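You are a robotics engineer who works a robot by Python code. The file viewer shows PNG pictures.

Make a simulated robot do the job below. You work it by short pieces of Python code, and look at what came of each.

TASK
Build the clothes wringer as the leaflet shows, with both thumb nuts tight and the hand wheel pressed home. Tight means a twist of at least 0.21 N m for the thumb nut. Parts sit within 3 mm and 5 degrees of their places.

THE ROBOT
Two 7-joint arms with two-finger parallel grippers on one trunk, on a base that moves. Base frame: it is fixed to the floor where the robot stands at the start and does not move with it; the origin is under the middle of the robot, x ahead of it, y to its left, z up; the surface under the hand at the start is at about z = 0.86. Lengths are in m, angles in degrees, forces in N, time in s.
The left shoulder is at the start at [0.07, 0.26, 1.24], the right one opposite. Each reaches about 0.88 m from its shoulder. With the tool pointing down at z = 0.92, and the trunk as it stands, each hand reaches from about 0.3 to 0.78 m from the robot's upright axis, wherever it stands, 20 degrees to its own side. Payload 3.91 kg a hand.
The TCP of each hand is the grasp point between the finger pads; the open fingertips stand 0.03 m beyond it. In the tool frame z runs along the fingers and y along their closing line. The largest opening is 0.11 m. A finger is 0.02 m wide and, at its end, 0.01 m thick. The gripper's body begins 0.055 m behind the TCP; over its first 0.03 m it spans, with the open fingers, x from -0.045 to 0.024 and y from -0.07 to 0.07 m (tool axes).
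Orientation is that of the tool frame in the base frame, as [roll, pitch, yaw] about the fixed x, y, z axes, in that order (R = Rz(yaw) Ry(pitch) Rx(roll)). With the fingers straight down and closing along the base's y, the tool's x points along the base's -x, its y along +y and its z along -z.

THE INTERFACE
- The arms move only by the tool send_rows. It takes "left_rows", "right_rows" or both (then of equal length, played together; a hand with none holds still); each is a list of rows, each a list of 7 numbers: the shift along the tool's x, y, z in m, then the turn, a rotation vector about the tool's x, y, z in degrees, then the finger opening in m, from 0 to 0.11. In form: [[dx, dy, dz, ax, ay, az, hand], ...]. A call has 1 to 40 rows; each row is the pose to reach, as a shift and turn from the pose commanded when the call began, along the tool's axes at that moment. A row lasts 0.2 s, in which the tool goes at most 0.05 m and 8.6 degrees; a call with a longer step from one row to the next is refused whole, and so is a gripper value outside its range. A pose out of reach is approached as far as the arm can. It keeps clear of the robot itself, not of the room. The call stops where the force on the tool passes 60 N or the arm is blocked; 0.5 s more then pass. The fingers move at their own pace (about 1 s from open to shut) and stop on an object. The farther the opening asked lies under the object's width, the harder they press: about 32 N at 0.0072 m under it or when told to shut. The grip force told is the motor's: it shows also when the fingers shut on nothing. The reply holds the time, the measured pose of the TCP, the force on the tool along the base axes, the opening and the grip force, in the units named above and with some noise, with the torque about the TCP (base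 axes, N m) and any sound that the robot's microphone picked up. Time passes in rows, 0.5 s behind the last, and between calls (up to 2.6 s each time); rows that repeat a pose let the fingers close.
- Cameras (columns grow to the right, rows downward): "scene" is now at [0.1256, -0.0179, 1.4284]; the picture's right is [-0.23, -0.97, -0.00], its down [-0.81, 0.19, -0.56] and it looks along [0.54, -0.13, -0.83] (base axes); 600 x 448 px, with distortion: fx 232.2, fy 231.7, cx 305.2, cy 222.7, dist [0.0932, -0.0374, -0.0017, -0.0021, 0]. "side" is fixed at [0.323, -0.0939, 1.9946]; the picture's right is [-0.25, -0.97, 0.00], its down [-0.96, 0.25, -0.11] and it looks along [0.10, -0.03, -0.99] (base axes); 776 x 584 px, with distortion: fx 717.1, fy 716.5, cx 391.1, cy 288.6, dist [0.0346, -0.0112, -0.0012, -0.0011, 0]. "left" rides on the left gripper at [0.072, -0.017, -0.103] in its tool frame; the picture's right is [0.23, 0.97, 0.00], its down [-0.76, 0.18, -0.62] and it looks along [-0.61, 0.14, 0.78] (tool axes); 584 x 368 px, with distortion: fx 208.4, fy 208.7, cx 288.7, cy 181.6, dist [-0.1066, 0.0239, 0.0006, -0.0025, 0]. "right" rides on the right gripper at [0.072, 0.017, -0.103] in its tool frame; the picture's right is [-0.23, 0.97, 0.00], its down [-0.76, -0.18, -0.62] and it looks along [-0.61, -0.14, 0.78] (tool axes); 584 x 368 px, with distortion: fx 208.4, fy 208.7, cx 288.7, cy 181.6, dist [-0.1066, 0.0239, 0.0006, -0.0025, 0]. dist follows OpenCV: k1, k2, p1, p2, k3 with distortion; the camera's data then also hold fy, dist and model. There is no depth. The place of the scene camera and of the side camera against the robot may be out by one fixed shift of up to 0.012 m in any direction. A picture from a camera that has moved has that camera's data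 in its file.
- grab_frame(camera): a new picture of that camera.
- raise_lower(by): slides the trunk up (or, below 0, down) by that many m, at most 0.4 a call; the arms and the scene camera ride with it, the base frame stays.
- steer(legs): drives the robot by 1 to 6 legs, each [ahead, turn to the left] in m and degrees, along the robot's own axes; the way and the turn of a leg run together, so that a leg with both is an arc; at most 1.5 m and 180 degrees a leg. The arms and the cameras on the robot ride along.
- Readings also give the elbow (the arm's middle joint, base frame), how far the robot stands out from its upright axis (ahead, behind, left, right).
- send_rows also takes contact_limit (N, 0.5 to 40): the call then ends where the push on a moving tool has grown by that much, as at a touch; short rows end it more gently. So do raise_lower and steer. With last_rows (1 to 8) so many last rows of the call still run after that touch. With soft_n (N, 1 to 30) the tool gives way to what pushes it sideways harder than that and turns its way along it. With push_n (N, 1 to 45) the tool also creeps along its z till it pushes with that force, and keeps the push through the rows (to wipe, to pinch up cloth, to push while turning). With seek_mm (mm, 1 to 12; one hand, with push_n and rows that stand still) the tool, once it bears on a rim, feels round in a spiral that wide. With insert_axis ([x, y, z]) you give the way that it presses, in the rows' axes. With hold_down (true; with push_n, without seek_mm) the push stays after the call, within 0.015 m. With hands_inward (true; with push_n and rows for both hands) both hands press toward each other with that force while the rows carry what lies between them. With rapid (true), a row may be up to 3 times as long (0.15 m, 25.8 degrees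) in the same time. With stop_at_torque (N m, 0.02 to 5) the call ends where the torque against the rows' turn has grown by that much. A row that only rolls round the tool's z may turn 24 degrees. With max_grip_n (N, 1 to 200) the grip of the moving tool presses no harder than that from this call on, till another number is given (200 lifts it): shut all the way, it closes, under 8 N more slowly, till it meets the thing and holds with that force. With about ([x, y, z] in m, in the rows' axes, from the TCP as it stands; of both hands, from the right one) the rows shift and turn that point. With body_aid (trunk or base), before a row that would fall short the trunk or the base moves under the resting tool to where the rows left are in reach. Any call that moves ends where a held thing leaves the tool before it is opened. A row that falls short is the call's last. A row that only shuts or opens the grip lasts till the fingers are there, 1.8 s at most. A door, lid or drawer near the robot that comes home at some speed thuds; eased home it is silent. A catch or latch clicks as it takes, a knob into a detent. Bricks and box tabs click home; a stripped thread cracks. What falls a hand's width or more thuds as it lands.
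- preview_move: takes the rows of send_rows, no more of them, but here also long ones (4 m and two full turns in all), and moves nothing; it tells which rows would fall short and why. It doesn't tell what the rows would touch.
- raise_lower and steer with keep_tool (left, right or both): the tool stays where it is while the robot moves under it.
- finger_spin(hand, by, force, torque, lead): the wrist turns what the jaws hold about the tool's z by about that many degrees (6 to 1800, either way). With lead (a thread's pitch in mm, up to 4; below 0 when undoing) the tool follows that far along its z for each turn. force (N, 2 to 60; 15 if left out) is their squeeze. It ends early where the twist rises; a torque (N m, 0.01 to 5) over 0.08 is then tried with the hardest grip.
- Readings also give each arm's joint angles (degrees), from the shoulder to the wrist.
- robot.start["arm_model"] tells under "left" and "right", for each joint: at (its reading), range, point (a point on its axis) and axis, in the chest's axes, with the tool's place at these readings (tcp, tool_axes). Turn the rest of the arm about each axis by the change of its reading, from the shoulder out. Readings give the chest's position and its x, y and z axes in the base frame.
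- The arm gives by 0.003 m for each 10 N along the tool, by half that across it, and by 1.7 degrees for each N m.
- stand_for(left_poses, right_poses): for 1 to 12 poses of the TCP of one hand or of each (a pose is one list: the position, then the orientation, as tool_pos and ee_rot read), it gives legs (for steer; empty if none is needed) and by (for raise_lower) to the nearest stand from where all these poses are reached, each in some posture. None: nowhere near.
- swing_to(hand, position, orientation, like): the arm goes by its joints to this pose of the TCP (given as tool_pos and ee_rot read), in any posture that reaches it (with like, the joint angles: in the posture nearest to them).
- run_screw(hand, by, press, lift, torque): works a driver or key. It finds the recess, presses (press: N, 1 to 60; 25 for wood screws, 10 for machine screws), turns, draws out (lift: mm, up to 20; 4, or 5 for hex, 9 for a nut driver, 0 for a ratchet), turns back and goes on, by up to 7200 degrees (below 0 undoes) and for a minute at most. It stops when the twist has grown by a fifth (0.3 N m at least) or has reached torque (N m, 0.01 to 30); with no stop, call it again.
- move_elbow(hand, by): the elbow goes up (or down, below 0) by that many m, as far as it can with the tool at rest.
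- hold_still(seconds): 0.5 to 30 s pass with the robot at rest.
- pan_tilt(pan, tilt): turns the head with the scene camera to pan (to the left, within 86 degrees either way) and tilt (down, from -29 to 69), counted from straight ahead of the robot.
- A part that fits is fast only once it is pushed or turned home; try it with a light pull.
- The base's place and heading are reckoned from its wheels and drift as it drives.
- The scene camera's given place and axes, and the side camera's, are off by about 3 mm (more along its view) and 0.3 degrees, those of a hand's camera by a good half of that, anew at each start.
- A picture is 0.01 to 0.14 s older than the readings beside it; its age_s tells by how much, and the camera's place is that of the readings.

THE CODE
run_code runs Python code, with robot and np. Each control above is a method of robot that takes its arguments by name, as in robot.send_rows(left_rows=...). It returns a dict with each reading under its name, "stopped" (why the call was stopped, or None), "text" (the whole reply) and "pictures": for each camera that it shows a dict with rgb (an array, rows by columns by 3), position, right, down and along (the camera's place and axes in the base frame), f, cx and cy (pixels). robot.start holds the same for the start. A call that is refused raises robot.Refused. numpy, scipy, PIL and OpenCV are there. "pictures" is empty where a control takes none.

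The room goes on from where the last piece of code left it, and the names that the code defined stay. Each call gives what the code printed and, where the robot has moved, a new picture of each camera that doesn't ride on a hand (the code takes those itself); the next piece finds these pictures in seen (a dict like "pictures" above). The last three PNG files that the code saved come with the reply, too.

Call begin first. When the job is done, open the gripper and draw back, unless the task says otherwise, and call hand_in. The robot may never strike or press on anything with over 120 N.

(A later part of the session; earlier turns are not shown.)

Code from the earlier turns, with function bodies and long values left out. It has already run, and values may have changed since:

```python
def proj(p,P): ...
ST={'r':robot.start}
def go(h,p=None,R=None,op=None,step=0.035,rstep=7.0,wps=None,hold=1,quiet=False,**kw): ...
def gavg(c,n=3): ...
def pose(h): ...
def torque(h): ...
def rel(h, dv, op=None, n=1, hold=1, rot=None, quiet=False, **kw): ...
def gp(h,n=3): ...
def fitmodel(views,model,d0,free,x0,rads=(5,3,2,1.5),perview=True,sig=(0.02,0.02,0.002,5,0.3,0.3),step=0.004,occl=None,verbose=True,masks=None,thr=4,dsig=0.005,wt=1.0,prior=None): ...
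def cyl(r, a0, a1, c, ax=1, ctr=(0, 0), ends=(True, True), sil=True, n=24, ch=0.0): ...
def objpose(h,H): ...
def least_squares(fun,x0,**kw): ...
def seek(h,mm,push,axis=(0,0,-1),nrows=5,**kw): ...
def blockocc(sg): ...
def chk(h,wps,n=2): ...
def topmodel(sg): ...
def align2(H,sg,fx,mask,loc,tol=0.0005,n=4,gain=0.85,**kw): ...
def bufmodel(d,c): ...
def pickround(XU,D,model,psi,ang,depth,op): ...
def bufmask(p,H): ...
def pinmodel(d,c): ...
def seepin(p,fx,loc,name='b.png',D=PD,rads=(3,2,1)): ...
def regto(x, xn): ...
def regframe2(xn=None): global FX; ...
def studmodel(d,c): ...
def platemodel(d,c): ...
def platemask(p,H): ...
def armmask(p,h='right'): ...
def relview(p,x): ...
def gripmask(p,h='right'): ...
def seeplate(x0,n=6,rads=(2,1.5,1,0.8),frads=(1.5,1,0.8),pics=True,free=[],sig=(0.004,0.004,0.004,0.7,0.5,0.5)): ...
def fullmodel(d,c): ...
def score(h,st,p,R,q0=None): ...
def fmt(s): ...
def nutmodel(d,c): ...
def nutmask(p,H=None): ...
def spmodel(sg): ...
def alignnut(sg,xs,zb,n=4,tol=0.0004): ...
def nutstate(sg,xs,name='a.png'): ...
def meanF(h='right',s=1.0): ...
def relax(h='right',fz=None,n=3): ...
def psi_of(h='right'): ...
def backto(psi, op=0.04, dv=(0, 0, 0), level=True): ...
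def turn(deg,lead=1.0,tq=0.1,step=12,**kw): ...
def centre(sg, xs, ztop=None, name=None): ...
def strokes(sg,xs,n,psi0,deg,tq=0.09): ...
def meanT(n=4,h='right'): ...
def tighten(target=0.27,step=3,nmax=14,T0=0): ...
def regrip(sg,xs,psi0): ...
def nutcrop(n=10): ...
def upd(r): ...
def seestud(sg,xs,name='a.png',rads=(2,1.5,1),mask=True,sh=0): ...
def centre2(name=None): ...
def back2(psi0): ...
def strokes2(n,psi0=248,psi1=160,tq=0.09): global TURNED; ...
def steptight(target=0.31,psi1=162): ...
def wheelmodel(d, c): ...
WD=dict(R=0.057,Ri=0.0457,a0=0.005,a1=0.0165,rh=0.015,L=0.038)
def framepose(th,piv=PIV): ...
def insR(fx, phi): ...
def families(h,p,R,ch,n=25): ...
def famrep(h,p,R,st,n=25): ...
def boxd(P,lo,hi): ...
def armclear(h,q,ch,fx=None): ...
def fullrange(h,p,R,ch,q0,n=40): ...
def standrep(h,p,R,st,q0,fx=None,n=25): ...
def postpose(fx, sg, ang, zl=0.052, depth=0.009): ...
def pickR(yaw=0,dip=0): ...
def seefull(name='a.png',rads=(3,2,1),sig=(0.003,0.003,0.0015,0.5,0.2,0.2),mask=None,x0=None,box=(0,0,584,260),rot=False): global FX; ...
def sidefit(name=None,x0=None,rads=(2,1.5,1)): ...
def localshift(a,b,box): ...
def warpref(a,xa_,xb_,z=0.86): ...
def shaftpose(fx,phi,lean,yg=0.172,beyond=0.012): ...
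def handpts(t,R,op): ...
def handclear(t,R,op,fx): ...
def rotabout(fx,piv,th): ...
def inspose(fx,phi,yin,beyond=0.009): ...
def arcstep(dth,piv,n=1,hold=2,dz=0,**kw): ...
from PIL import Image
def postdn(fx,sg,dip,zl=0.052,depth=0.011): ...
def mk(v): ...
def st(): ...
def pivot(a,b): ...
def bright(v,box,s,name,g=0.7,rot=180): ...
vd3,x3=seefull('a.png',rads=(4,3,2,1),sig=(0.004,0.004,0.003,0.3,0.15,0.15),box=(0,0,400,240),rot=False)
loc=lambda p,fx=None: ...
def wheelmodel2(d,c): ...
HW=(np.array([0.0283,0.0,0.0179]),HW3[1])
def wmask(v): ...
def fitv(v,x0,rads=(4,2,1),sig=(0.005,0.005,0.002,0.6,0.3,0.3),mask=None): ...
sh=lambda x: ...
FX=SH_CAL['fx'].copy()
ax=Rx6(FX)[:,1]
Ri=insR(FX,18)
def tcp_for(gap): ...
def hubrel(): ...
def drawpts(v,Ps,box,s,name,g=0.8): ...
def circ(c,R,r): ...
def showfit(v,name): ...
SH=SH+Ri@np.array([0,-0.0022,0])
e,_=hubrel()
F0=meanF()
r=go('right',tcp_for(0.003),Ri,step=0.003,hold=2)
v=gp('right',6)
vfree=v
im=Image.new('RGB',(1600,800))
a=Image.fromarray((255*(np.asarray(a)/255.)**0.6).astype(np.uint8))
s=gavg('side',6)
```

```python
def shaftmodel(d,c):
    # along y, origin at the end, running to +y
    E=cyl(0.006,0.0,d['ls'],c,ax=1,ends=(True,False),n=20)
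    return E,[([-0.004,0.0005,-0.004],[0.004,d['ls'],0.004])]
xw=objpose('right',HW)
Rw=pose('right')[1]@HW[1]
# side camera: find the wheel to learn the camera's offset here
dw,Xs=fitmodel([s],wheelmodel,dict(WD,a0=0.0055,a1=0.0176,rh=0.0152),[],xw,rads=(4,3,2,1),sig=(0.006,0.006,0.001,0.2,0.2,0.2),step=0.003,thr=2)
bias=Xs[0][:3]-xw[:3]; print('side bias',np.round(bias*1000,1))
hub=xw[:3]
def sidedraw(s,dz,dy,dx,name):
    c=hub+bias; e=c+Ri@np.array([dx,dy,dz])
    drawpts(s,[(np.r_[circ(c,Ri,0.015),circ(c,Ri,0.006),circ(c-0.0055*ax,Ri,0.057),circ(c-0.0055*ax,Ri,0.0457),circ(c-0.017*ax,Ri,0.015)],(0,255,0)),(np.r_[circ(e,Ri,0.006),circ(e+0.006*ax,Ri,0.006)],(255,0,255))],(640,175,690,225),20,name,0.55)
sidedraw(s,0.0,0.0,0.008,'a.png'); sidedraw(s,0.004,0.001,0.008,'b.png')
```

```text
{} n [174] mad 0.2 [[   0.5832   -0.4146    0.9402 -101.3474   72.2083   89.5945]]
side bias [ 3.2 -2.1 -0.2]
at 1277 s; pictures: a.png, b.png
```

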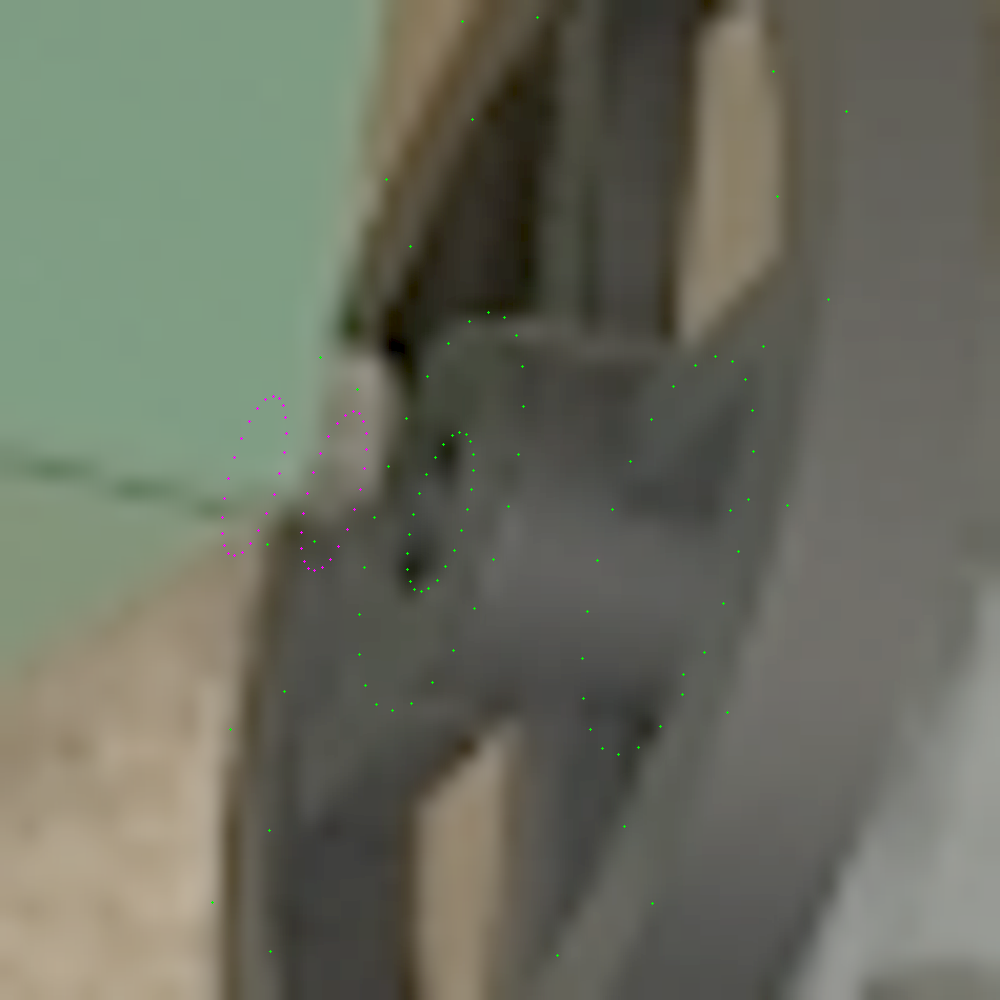

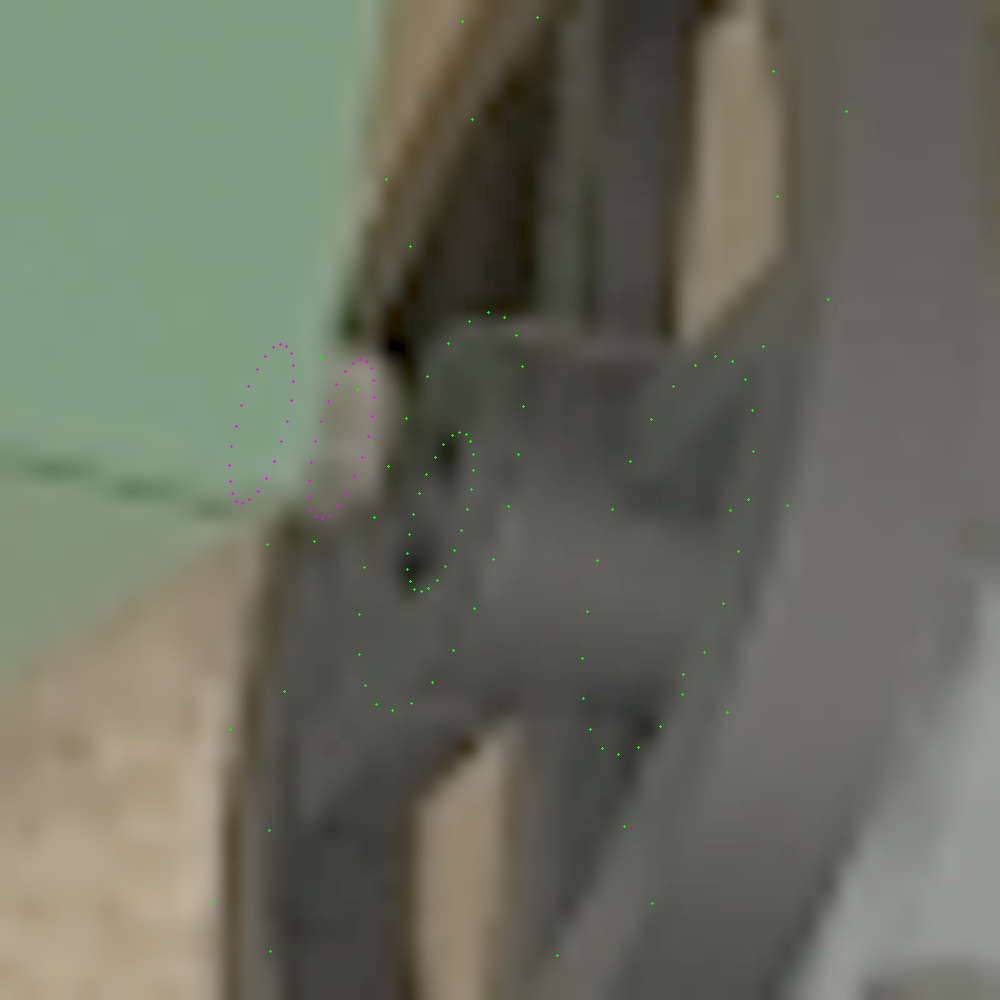

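```python
v=vfree; t_,R_=v['tcp']
# bore centre from the dark ellipse, measured in the picture
bore_px=np.array([230+(486+0.5)/10-0.5,60+(597+0.5)/10-0.5])
print('model hub px',proj(v,t_+R_@HW[0]),'seen',bore_px)
sol=least_squares(lambda z:(proj(v,t_+R_@np.array([z[0],z[1],0.0179]))[0]-bore_px),[0.028,0.0]).x; print(sol)
HW=(np.array([sol[0],sol[1],0.0179]),HW[1])
hub=t_+R_@HW[0]
x0=np.r_[hub+Ri@np.array([0.007,0.001,0.0042]),FX[3],0,0]
d,X=fitmodel([v],shaftmodel,dict(ls=0.035),[],x0,rads=(3,2,1,1),sig=(0.0003,0.004,0.003,0.05,0.05,0.05),step=0.001,thr=2)
print('shaft end from hub',np.round(Ri.T@(X[0][:3]-hub)*1000,1))
drawpts(v,[(np.r_[circ(X[0][:3],Ri,0.006),circ(X[0][:3]+0.02*ax,Ri,0.006)],(255,0,255)),(np.r_[circ(hub,R_,0.006),circ(hub,R_,0.015)],(0,255,0))],(230,60,330,160),10,'a.png')
sidedraw(s,*((Ri.T@(X[0][:3]-hub))[::-1]),'b.png')
```

```text
model hub px [[278.3487 120.1392]] seen [278.15 119.25]
[0.0289 0.    ]
{} n [75] mad 0.14 [[  0.5857  -0.4066   0.9397 -11.5489  -0.0025  -0.    ]]
shaft end from hub [6.4 0.7 4.4]
at 1277 s; pictures: a.png, b.png
```

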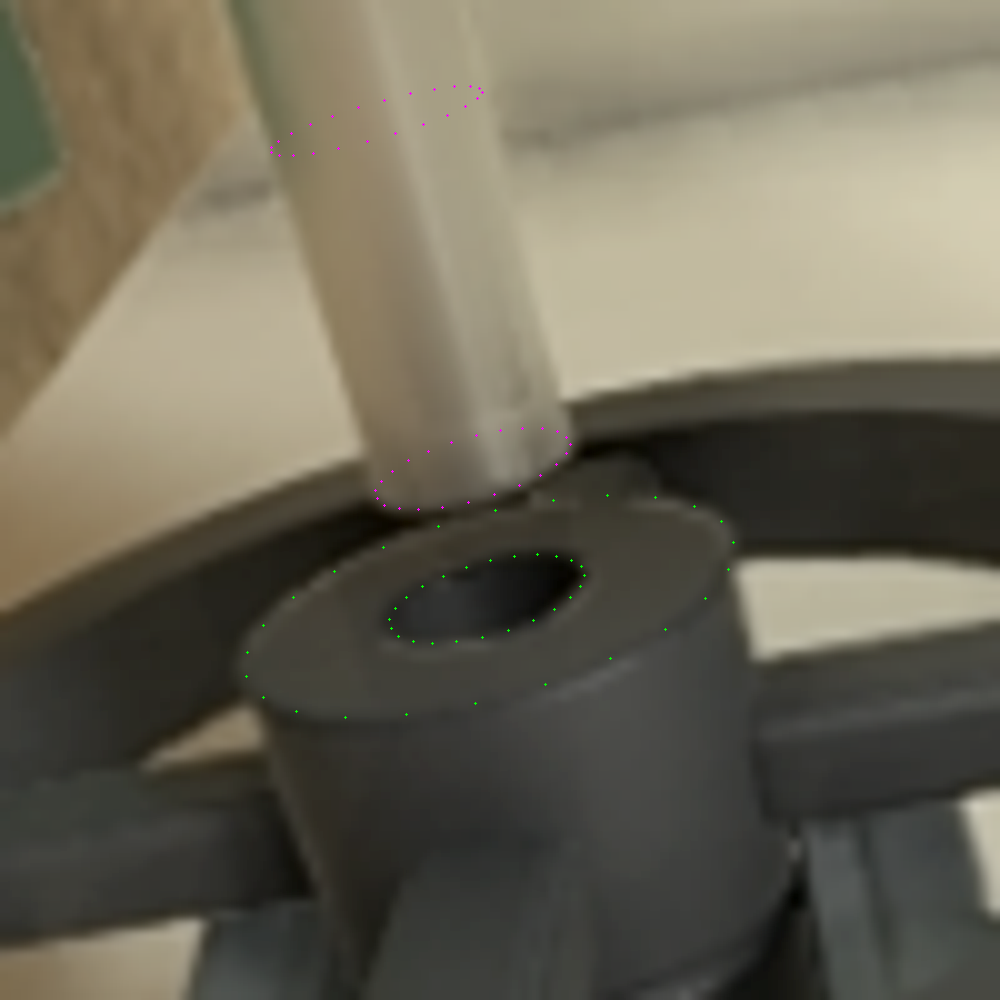

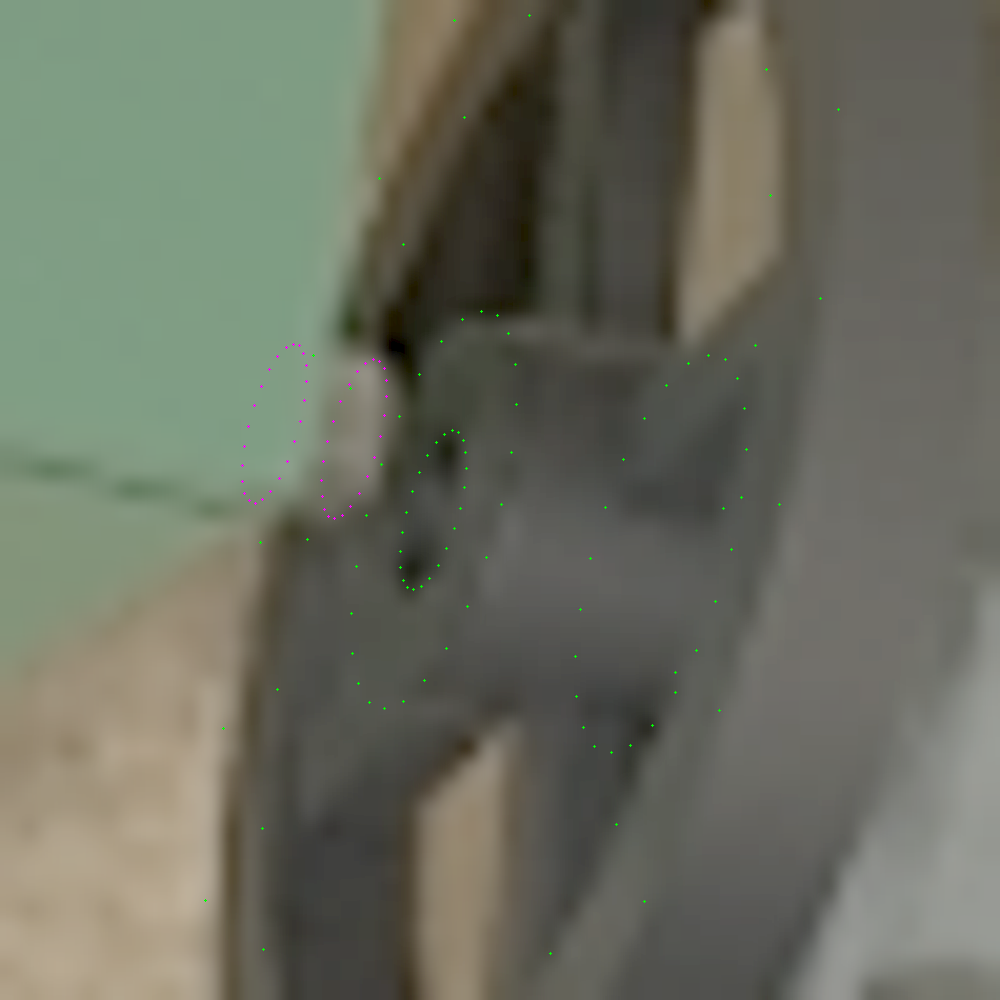

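```python
SH=X[0][:3].copy()
def servo(gap,n=5,tol=0.0004):
    for i in range(n):
        e,_=hubrel(); dv=Ri@((np.array([-gap*1000,0,0])-e)/1000)
        if np.linalg.norm((e/1000)[1:])<tol and abs(e[0]/1000+gap)<0.001: break
        rel('right',dv*(0.9 if i==0 else 0.7),hold=2,quiet=True); print(hubrel())
servo(0.002)
def shaftrel(name='a.png'):
    v=gp('right',6); t_,R_=v['tcp']; hub=t_+R_@HW[0]
    d,X=fitmodel([v],shaftmodel,dict(ls=0.035),[],np.r_[SH,FX[3],0,0],rads=(2,1,1),sig=(0.0006,0.0006,0.003,0.05,0.05,0.05),step=0.001,thr=2,verbose=False)
    e=Ri.T@(X[0][:3]-hub); print('shaft end from hub',np.round(e*1000,1))
    drawpts(v,[(np.r_[circ(X[0][:3],Ri,0.006),circ(X[0][:3]+0.02*ax,Ri,0.006)],(255,0,255)),(np.r_[circ(hub,R_,0.006),circ(hub,R_,0.015)],(0,255,0))],(230,60,330,160),10,name)
    return e,hub
e,hub=shaftrel()
s=gavg('side',6); sidedraw(s,*(e[::-1]),'b.png')
```

```text
(array([-1.3, -0.6, -1.6]), array([-0.3 , -0.23,  0.18]))
(array([-2.6,  1.2, -0.5]), array([-0.4 , -0.13,  0.15]))
(array([-1.3, -0.1,  1.3]), array([-0.4 , -0.23,  0.18]))
(array([-1.3, -0.8,  0.2]), array([-0.4 , -0.13,  0.15]))
(array([-2.9, -0.1,  0.6]), array([-0.3 , -0.23,  0.18]))
shaft end from hub [ 3.1 -0.1 -0.6]
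at 1281 s; pictures: scene, side, a.png, b.png
```

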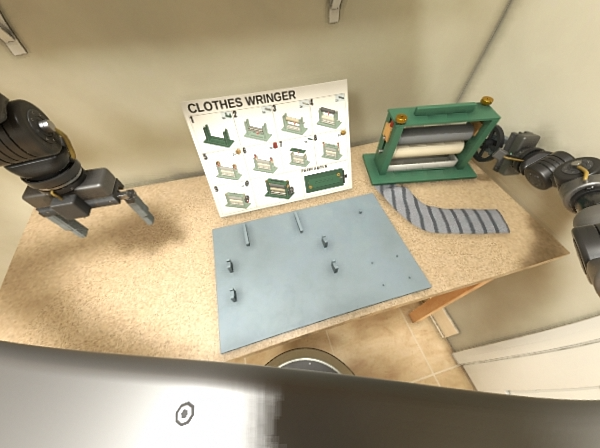

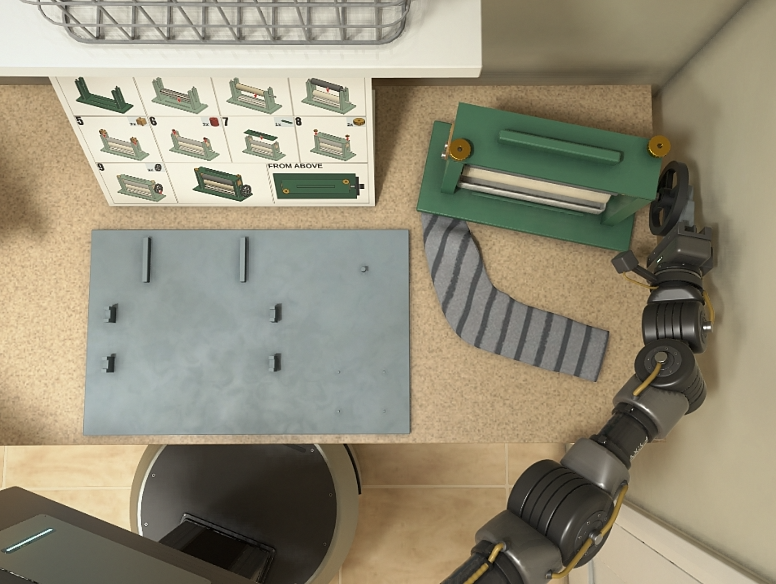

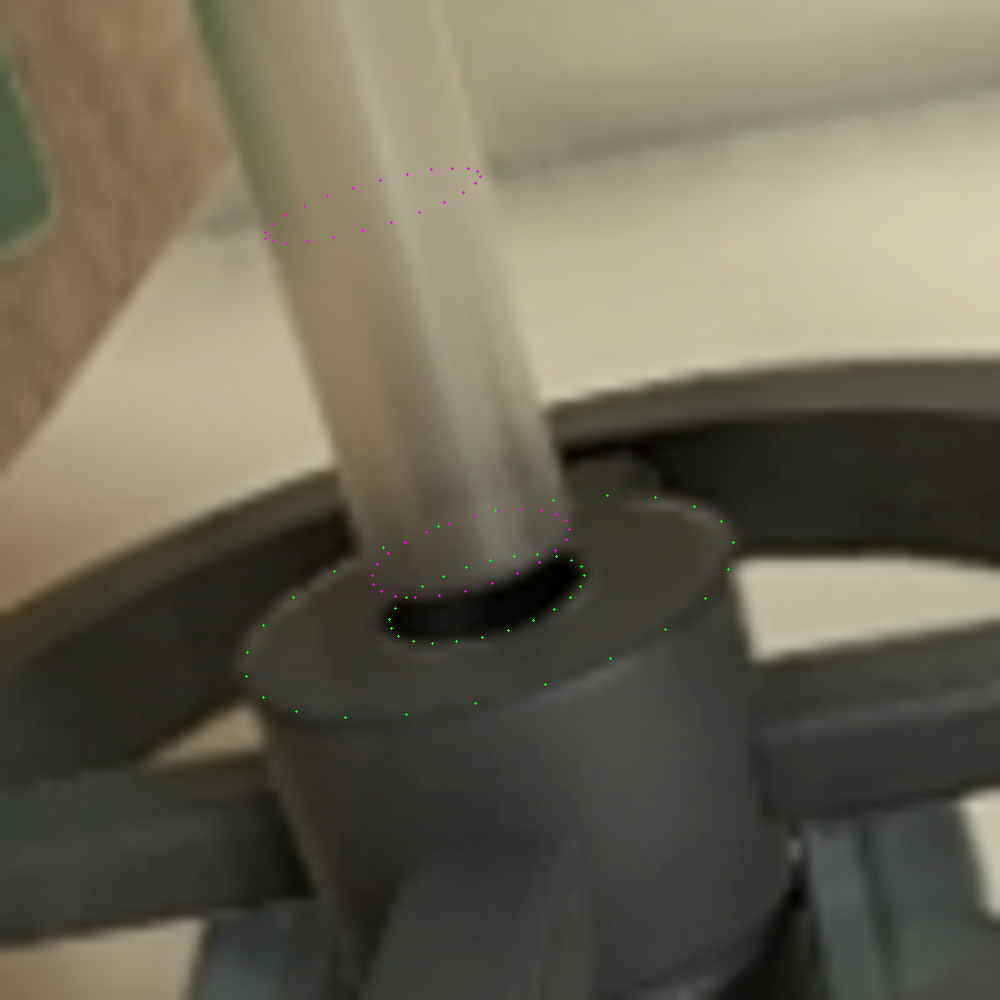

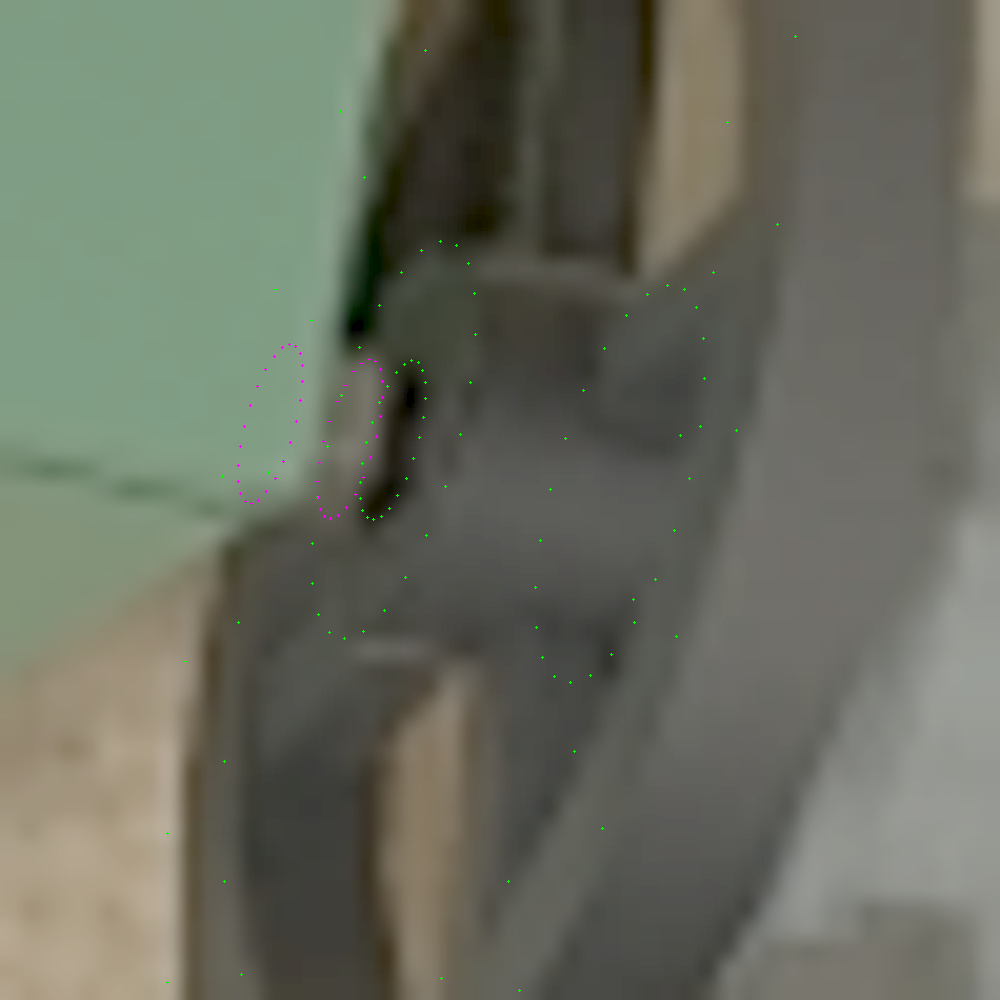

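```python
r=rel('right',0.012*ax,n=14,hold=1,contact_limit=5); print(hubrel()); print(np.round(Ri.T@(meanF()-F0),1))
v=gp('right',5); showfit(v,'a.png')
```

```text
[r] p=[ 0.5645 -0.4226  0.9444] z=[ 0.933 -0.192 -0.306] x=[ 0.201  0.979 -0.002] F=[-1.2 -0.7 -1.5] T=[-0.05  0.05  0.06] op=0.0291 gf=31.7 el=[ 0.15 -0.21  1.08] q=[ 54  36 -28  35 -27   6 127] {'wall': 0.033, 'table': 0.029}  
(array([ 8.9, -0.9, -0.2]), array([-0.2 , -0.1 , -0.07]))
[-0.7 -1.3 -0.7]
at 1285 s; pictures: scene, side, a.png
```

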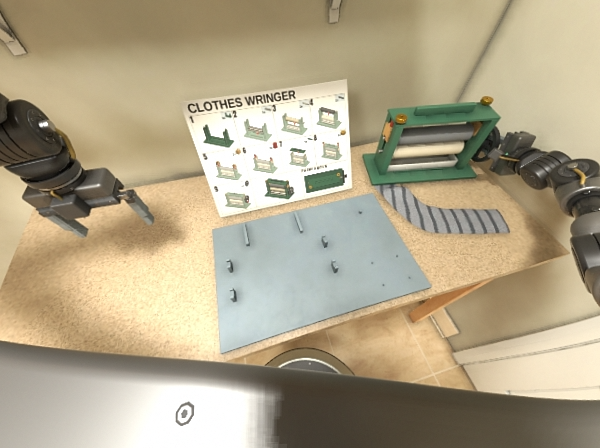

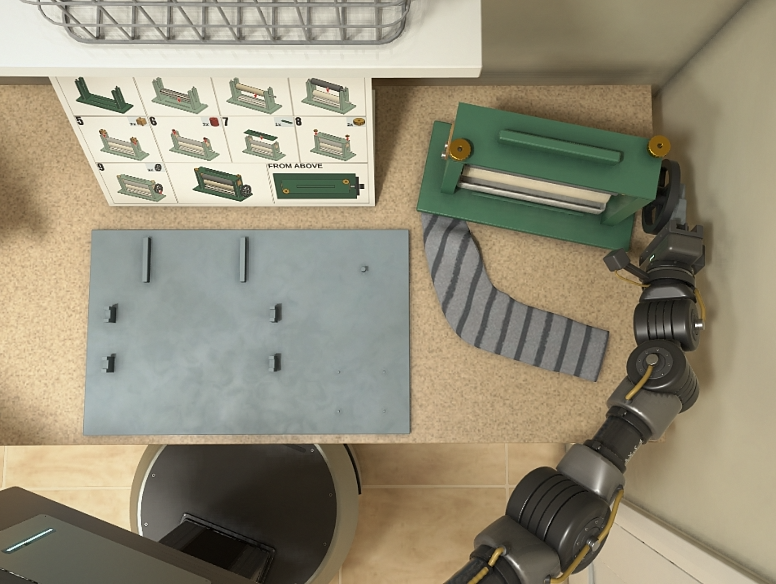

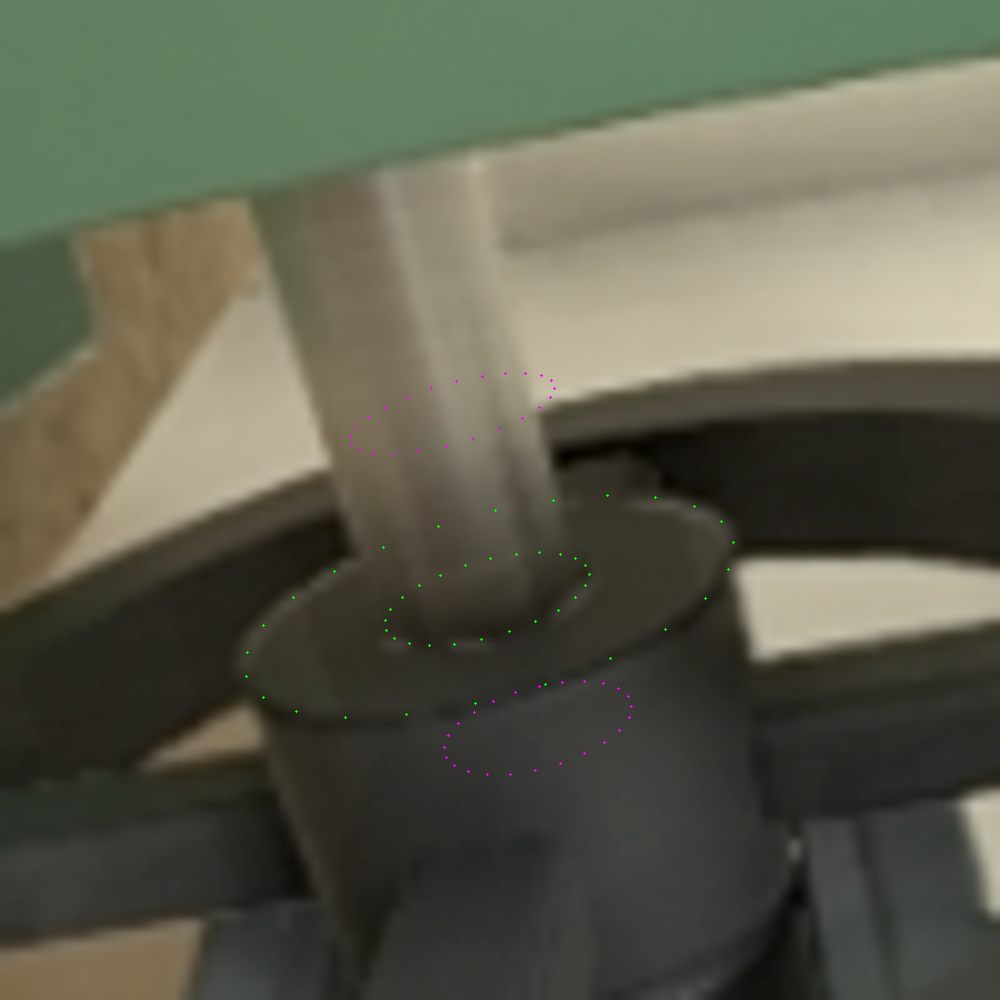

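```python
def pstep(d,n=1):
    r=rel('right',d*ax,n=n,hold=1,quiet=True); F=Ri.T@(meanF('right',0.5)-F0); e,a=hubrel()
    print('step %.1f'%(d*1000),'hub',e,'F',np.round(F,1),'T',np.round(Ri.T@torque('right'),2),'op',ST['r']['right_opening']); return F
for i in range(16):
    F=pstep(0.0015)
    if F[0]<-14: break
v=gp('right',5); bright(v,(150,0,450,230),4,'a.png',0.7,0)
```

```text
step 1.5 hub [11.1  0.7 -0.2] F [-1.2 -1.  -0.9] T [ 0.07  0.03 -0.07] op 0.0291
step 1.5 hub [11.4  0.3 -0.5] F [-1.1 -1.4 -0.4] T [ 0.04 -0.03 -0.06] op 0.0291
step 1.5 hub [14.4  0.2  0.3] F [-1.5 -3.4  0.5] T [ 0.07 -0.02 -0.09] op 0.0291
step 1.5 hub [13.8 -0.1 -0.6] F [-1.9 -2.6 -0.5] T [ 0.04 -0.04 -0.09] op 0.0291
step 1.5 hub [16.7  0.1 -0.7] F [-0.4 -0.8  0.3] T [ 0.05 -0.05 -0.03] op 0.0291
step 1.5 hub [18.2  1.7 -0. ] F [-0.  -0.9  1. ] T [ 0.01 -0.02 -0.01] op 0.0291
   >> heard: snap
step 1.5 hub [18.8  1.4  0.2] F [-3.  -0.8  1.8] T [ 0.02 -0.03 -0.14] op 0.0291
step 1.5 hub [17.3  0.4  0.3] F [-5.4 -0.9  2.3] T [ 0.03  0.03 -0.07] op 0.0291
step 1.5 hub [17.3  0.4  0.2] F [-7.6 -0.8  2.3] T [ 0.03  0.09 -0.08] op 0.0291
step 1.5 hub [17.3  0.3  0.1] F [-11.1  -0.5   2.4] T [ 0.01  0.07 -0.07] op 0.0291
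step 1.5 hub [17.4  0.3 -0.1] F [-12.3  -0.3   2.5] T [ 0.07  0.09 -0.12] op 0.0291
step 1.5 hub [18.4 -1.3 -1.6] F [-14.5  -0.9   1.1] T [ 0.    0.11 -0.13] op 0.0291
at 1298 s; pictures: scene, side, a.png
```

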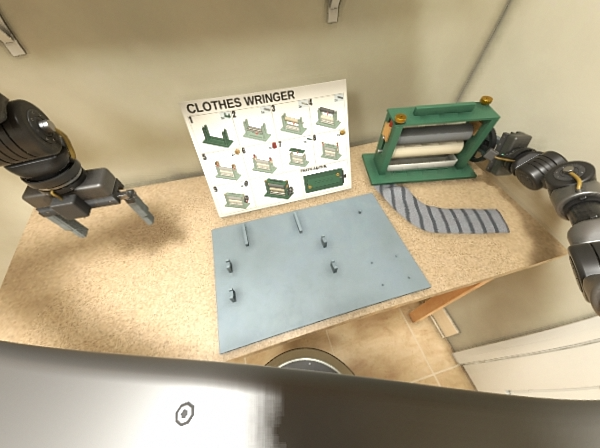

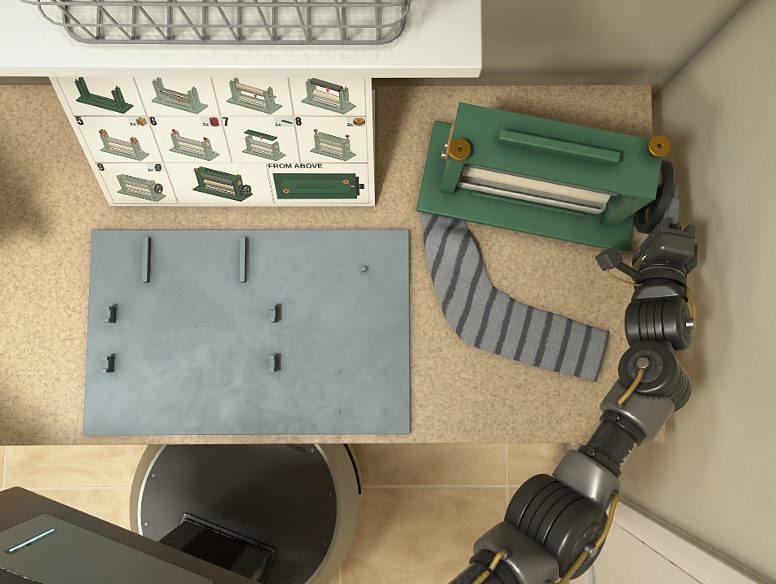

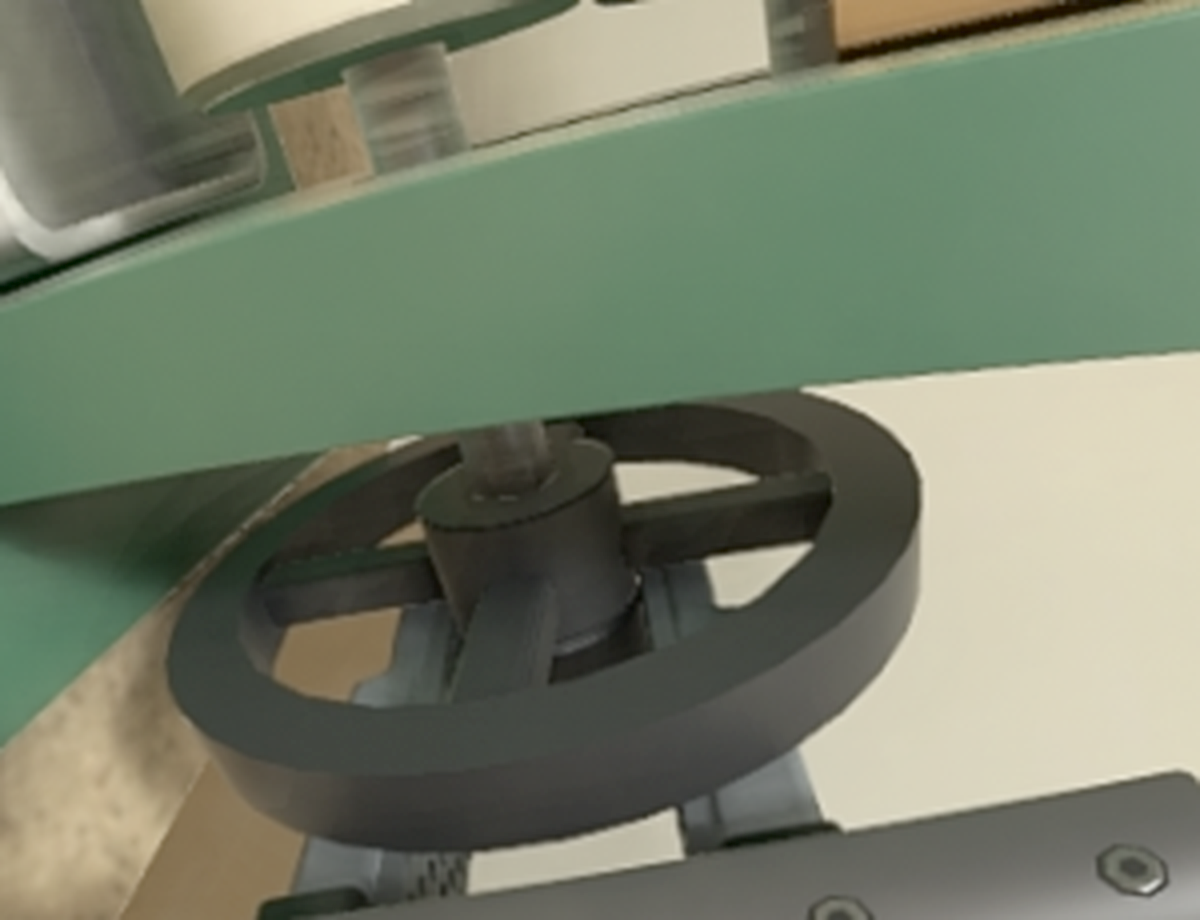

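```python
for i in range(8):
    F=pstep(0.0015)
    if F[0]<-22: break
v=gp('right',5); bright(v,(150,0,450,230),4,'a.png',0.7,0); vpress=v
```

```text
step 1.5 hub [19.2 -0.5 -1.1] F [-15.6  -0.7   0.7] T [ 0.02  0.16 -0.02] op 0.0291
step 1.5 hub [19.5  0.3 -1.3] F [-16.3  -0.6   0.6] T [ 0.06  0.04 -0.05] op 0.0291
step 1.5 hub [21.4 -0.3 -2.4] F [-17.6  -1.   -0.7] T [ 0.05  0.07 -0.05] op 0.0291
step 1.5 hub [21.6 -0.4 -2.4] F [-19.4   0.4   1.9] T [ 0.08  0.1  -0.04] op 0.0291
step 1.5 hub [20.7 -1.2 -0.7] F [-20.9   0.4   2.1] T [ 0.03 -0.11 -0.06] op 0.0291
step 1.5 hub [20.7 -1.2 -0.7] F [-22.8   0.1   1.7] T [ 0.04  0.23 -0.12] op 0.0291
at 1305 s; pictures: scene, side, a.png
```

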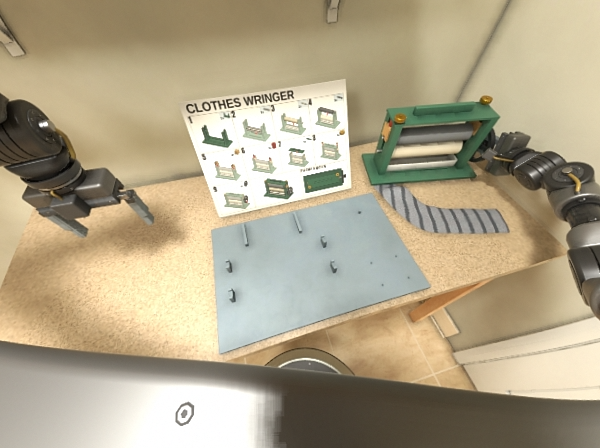

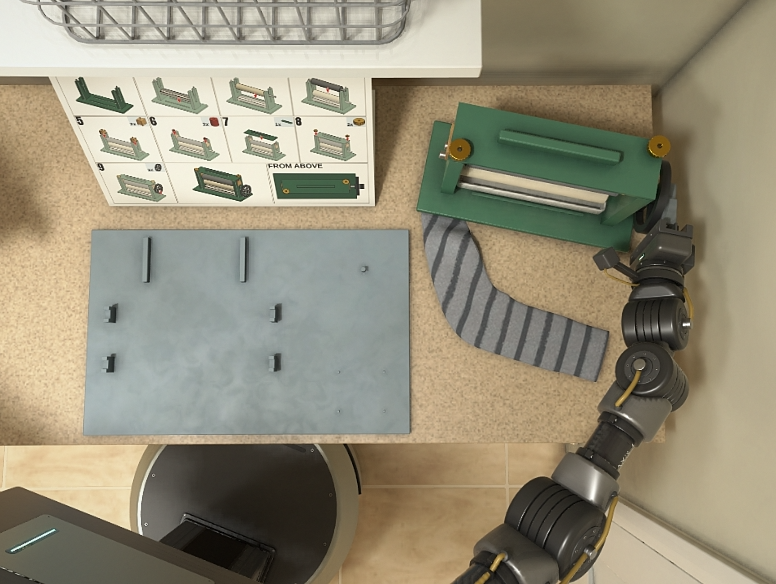

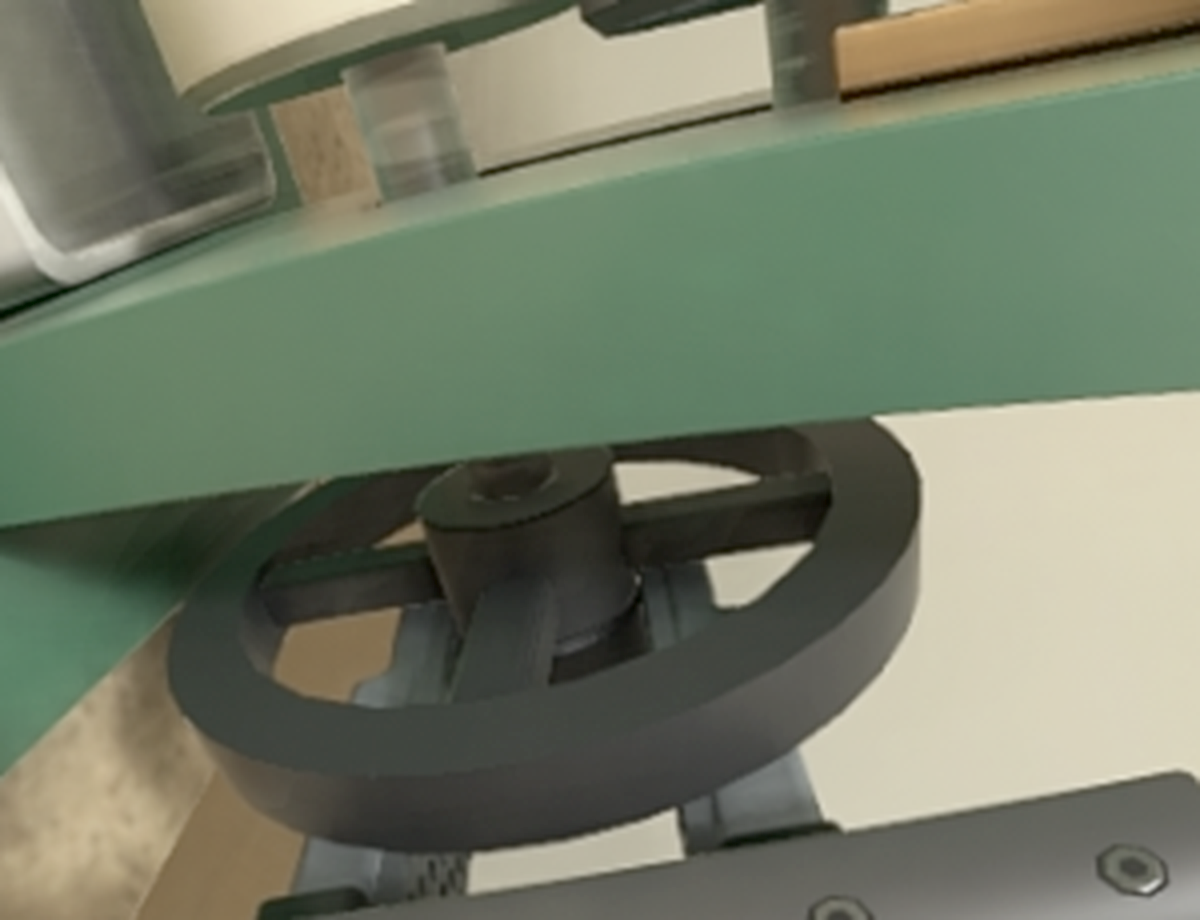

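```python
F=pstep(-0.012,n=4)
ref=(180,0,300,32)
for i in range(14):
    F=pstep(-0.0015)
    e,_=hubrel()
    if F[0]>17 or e[0]<15.5: break
v=gp('right',5); bright(v,(150,0,450,230),4,'a.png',0.7,0); print(localshift(vpress,v,(190,0,250,28)))
```

```text
step -12.0 hub [22.3 -0.6 -1.4] F [-3.4  0.  -1.4] T [ 0.04 -0.01 -0.04] op 0.0291
step -1.5 hub [22.3 -0.6 -1.4] F [-2.5 -0.2 -1.8] T [ 0.07 -0.03 -0.03] op 0.0291
step -1.5 hub [22.3 -0.4 -1.4] F [ 0.3 -2.3 -3.2] T [ 0.03 -0.09 -0.02] op 0.0291
step -1.5 hub [22.2 -0.5 -1.3] F [ 2.9 -0.5 -4.2] T [ 0.04 -0.08  0.02] op 0.0291
step -1.5 hub [22.2 -0.5 -1.3] F [ 4.6 -0.2 -4. ] T [-0.02 -0.06  0.04] op 0.0291
step -1.5 hub [22.3 -0.4 -1.3] F [ 7.1 -1.9 -4.1] T [ 0.03 -0.01  0.04] op 0.0291
   >> heard: pop
step -1.5 hub [14.5  1.  -0.7] F [ 1.  -1.9 -1.1] T [ 0.04  0.02 -0.1 ] op 0.0291
None
at 1313 s; pictures: scene, side, a.png
```

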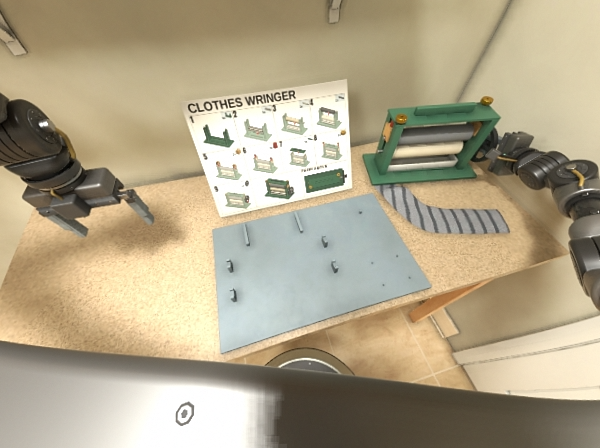

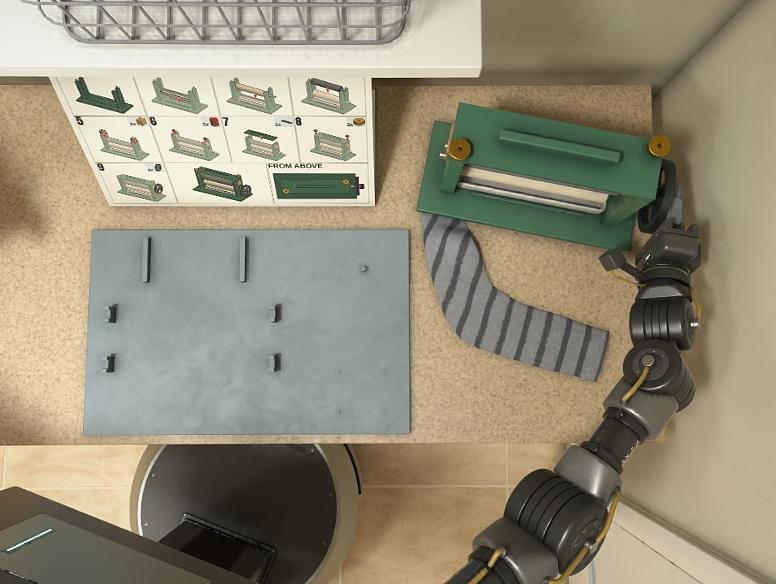

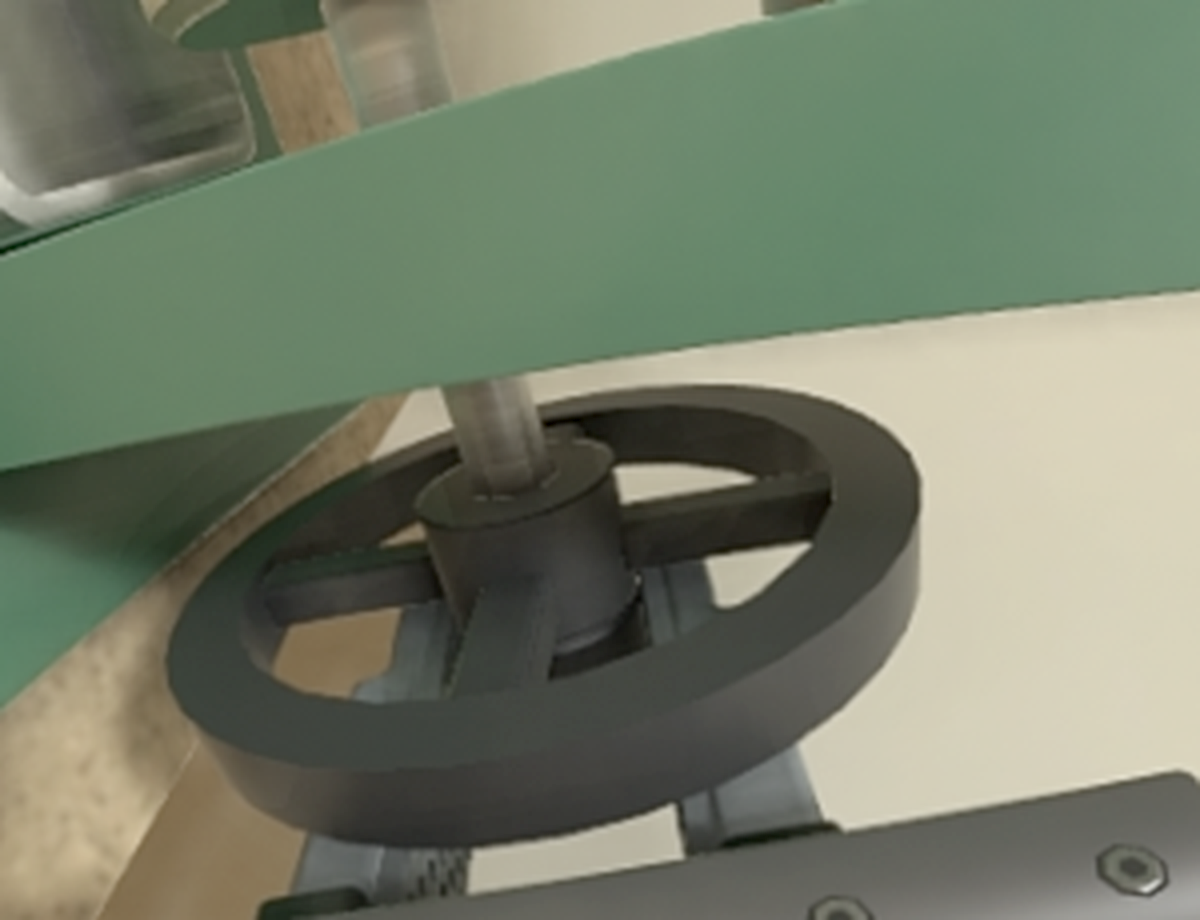

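```python
for i in range(22):
    F=pstep(0.0015 if i<9 else 0.002)
    if F[0]<-25: break
v=gp('right',5); bright(v,(150,0,450,230),4,'a.png',0.7,0); print(localshift(vpress,v,(190,0,250,28)), localshift(vpress,v,(245,105,310,165)))
```

```text
step 1.5 hub [15.7  0.4 -0.5] F [-0.5 -0.2 -0.6] T [ 0.03 -0.01 -0.03] op 0.0291
step 1.5 hub [16.3  0.6 -0.5] F [-2.  -1.4 -2.4] T [ 0.03  0.04 -0.04] op 0.0291
step 1.5 hub [18.1 -0.1 -0.1] F [-1.8 -0.6 -3. ] T [ 0.04  0.09 -0.04] op 0.0291
step 1.5 hub [19.7  0.3  0.2] F [-1.1 -0.9 -1.3] T [ 0.03  0.02 -0.07] op 0.0291
   >> heard: snap
step 1.5 hub [21.4 -0.2  0.5] F [-1.4 -1.1 -3. ] T [ 0.02  0.08 -0.08] op 0.0291
step 1.5 hub [21.4 -0.2  0.6] F [-5.5 -0.6 -0.2] T [ 0.04  0.12 -0.09] op 0.0291
step 1.5 hub [21.5 -0.3  0.7] F [-6.9 -0.4 -0.2] T [ 0.07  0.1  -0.07] op 0.0291
step 1.5 hub [21.5 -0.3  0.7] F [-8.3 -1.  -0.4] T [ 0.07  0.12 -0.12] op 0.0291
step 1.5 hub [21.5 -0.3  0.7] F [-9.8 -1.6  0.8] T [ 0.03  0.15 -0.11] op 0.0291
step 2.0 hub [21.5 -0.2  0.6] F [-13.   -1.2   0.6] T [ 0.02  0.2  -0.14] op 0.0291
step 2.0 hub [21.6 -0.3  0.5] F [-18.5  -0.9   1.8] T [ 0.09  0.24 -0.2 ] op 0.0291
step 2.0 hub [21.5 -0.3  0.5] F [-21.6  -0.1   2.2] T [ 0.08  0.23 -0.17] op 0.0291
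step 2.0 hub [21.5  0.1 -0.6] F [-24.8   0.1   2.3] T [ 0.11  0.27 -0.21] op 0.0291
step 2.0 hub [22.4 -0.5 -0.4] F [-27.7  -0.    2.7] T [ 0.03  0.37 -0.1 ] op 0.0291
[-0.02  0.11] [0.   0.14]
at 1327 s; pictures: scene, side, a.png
```

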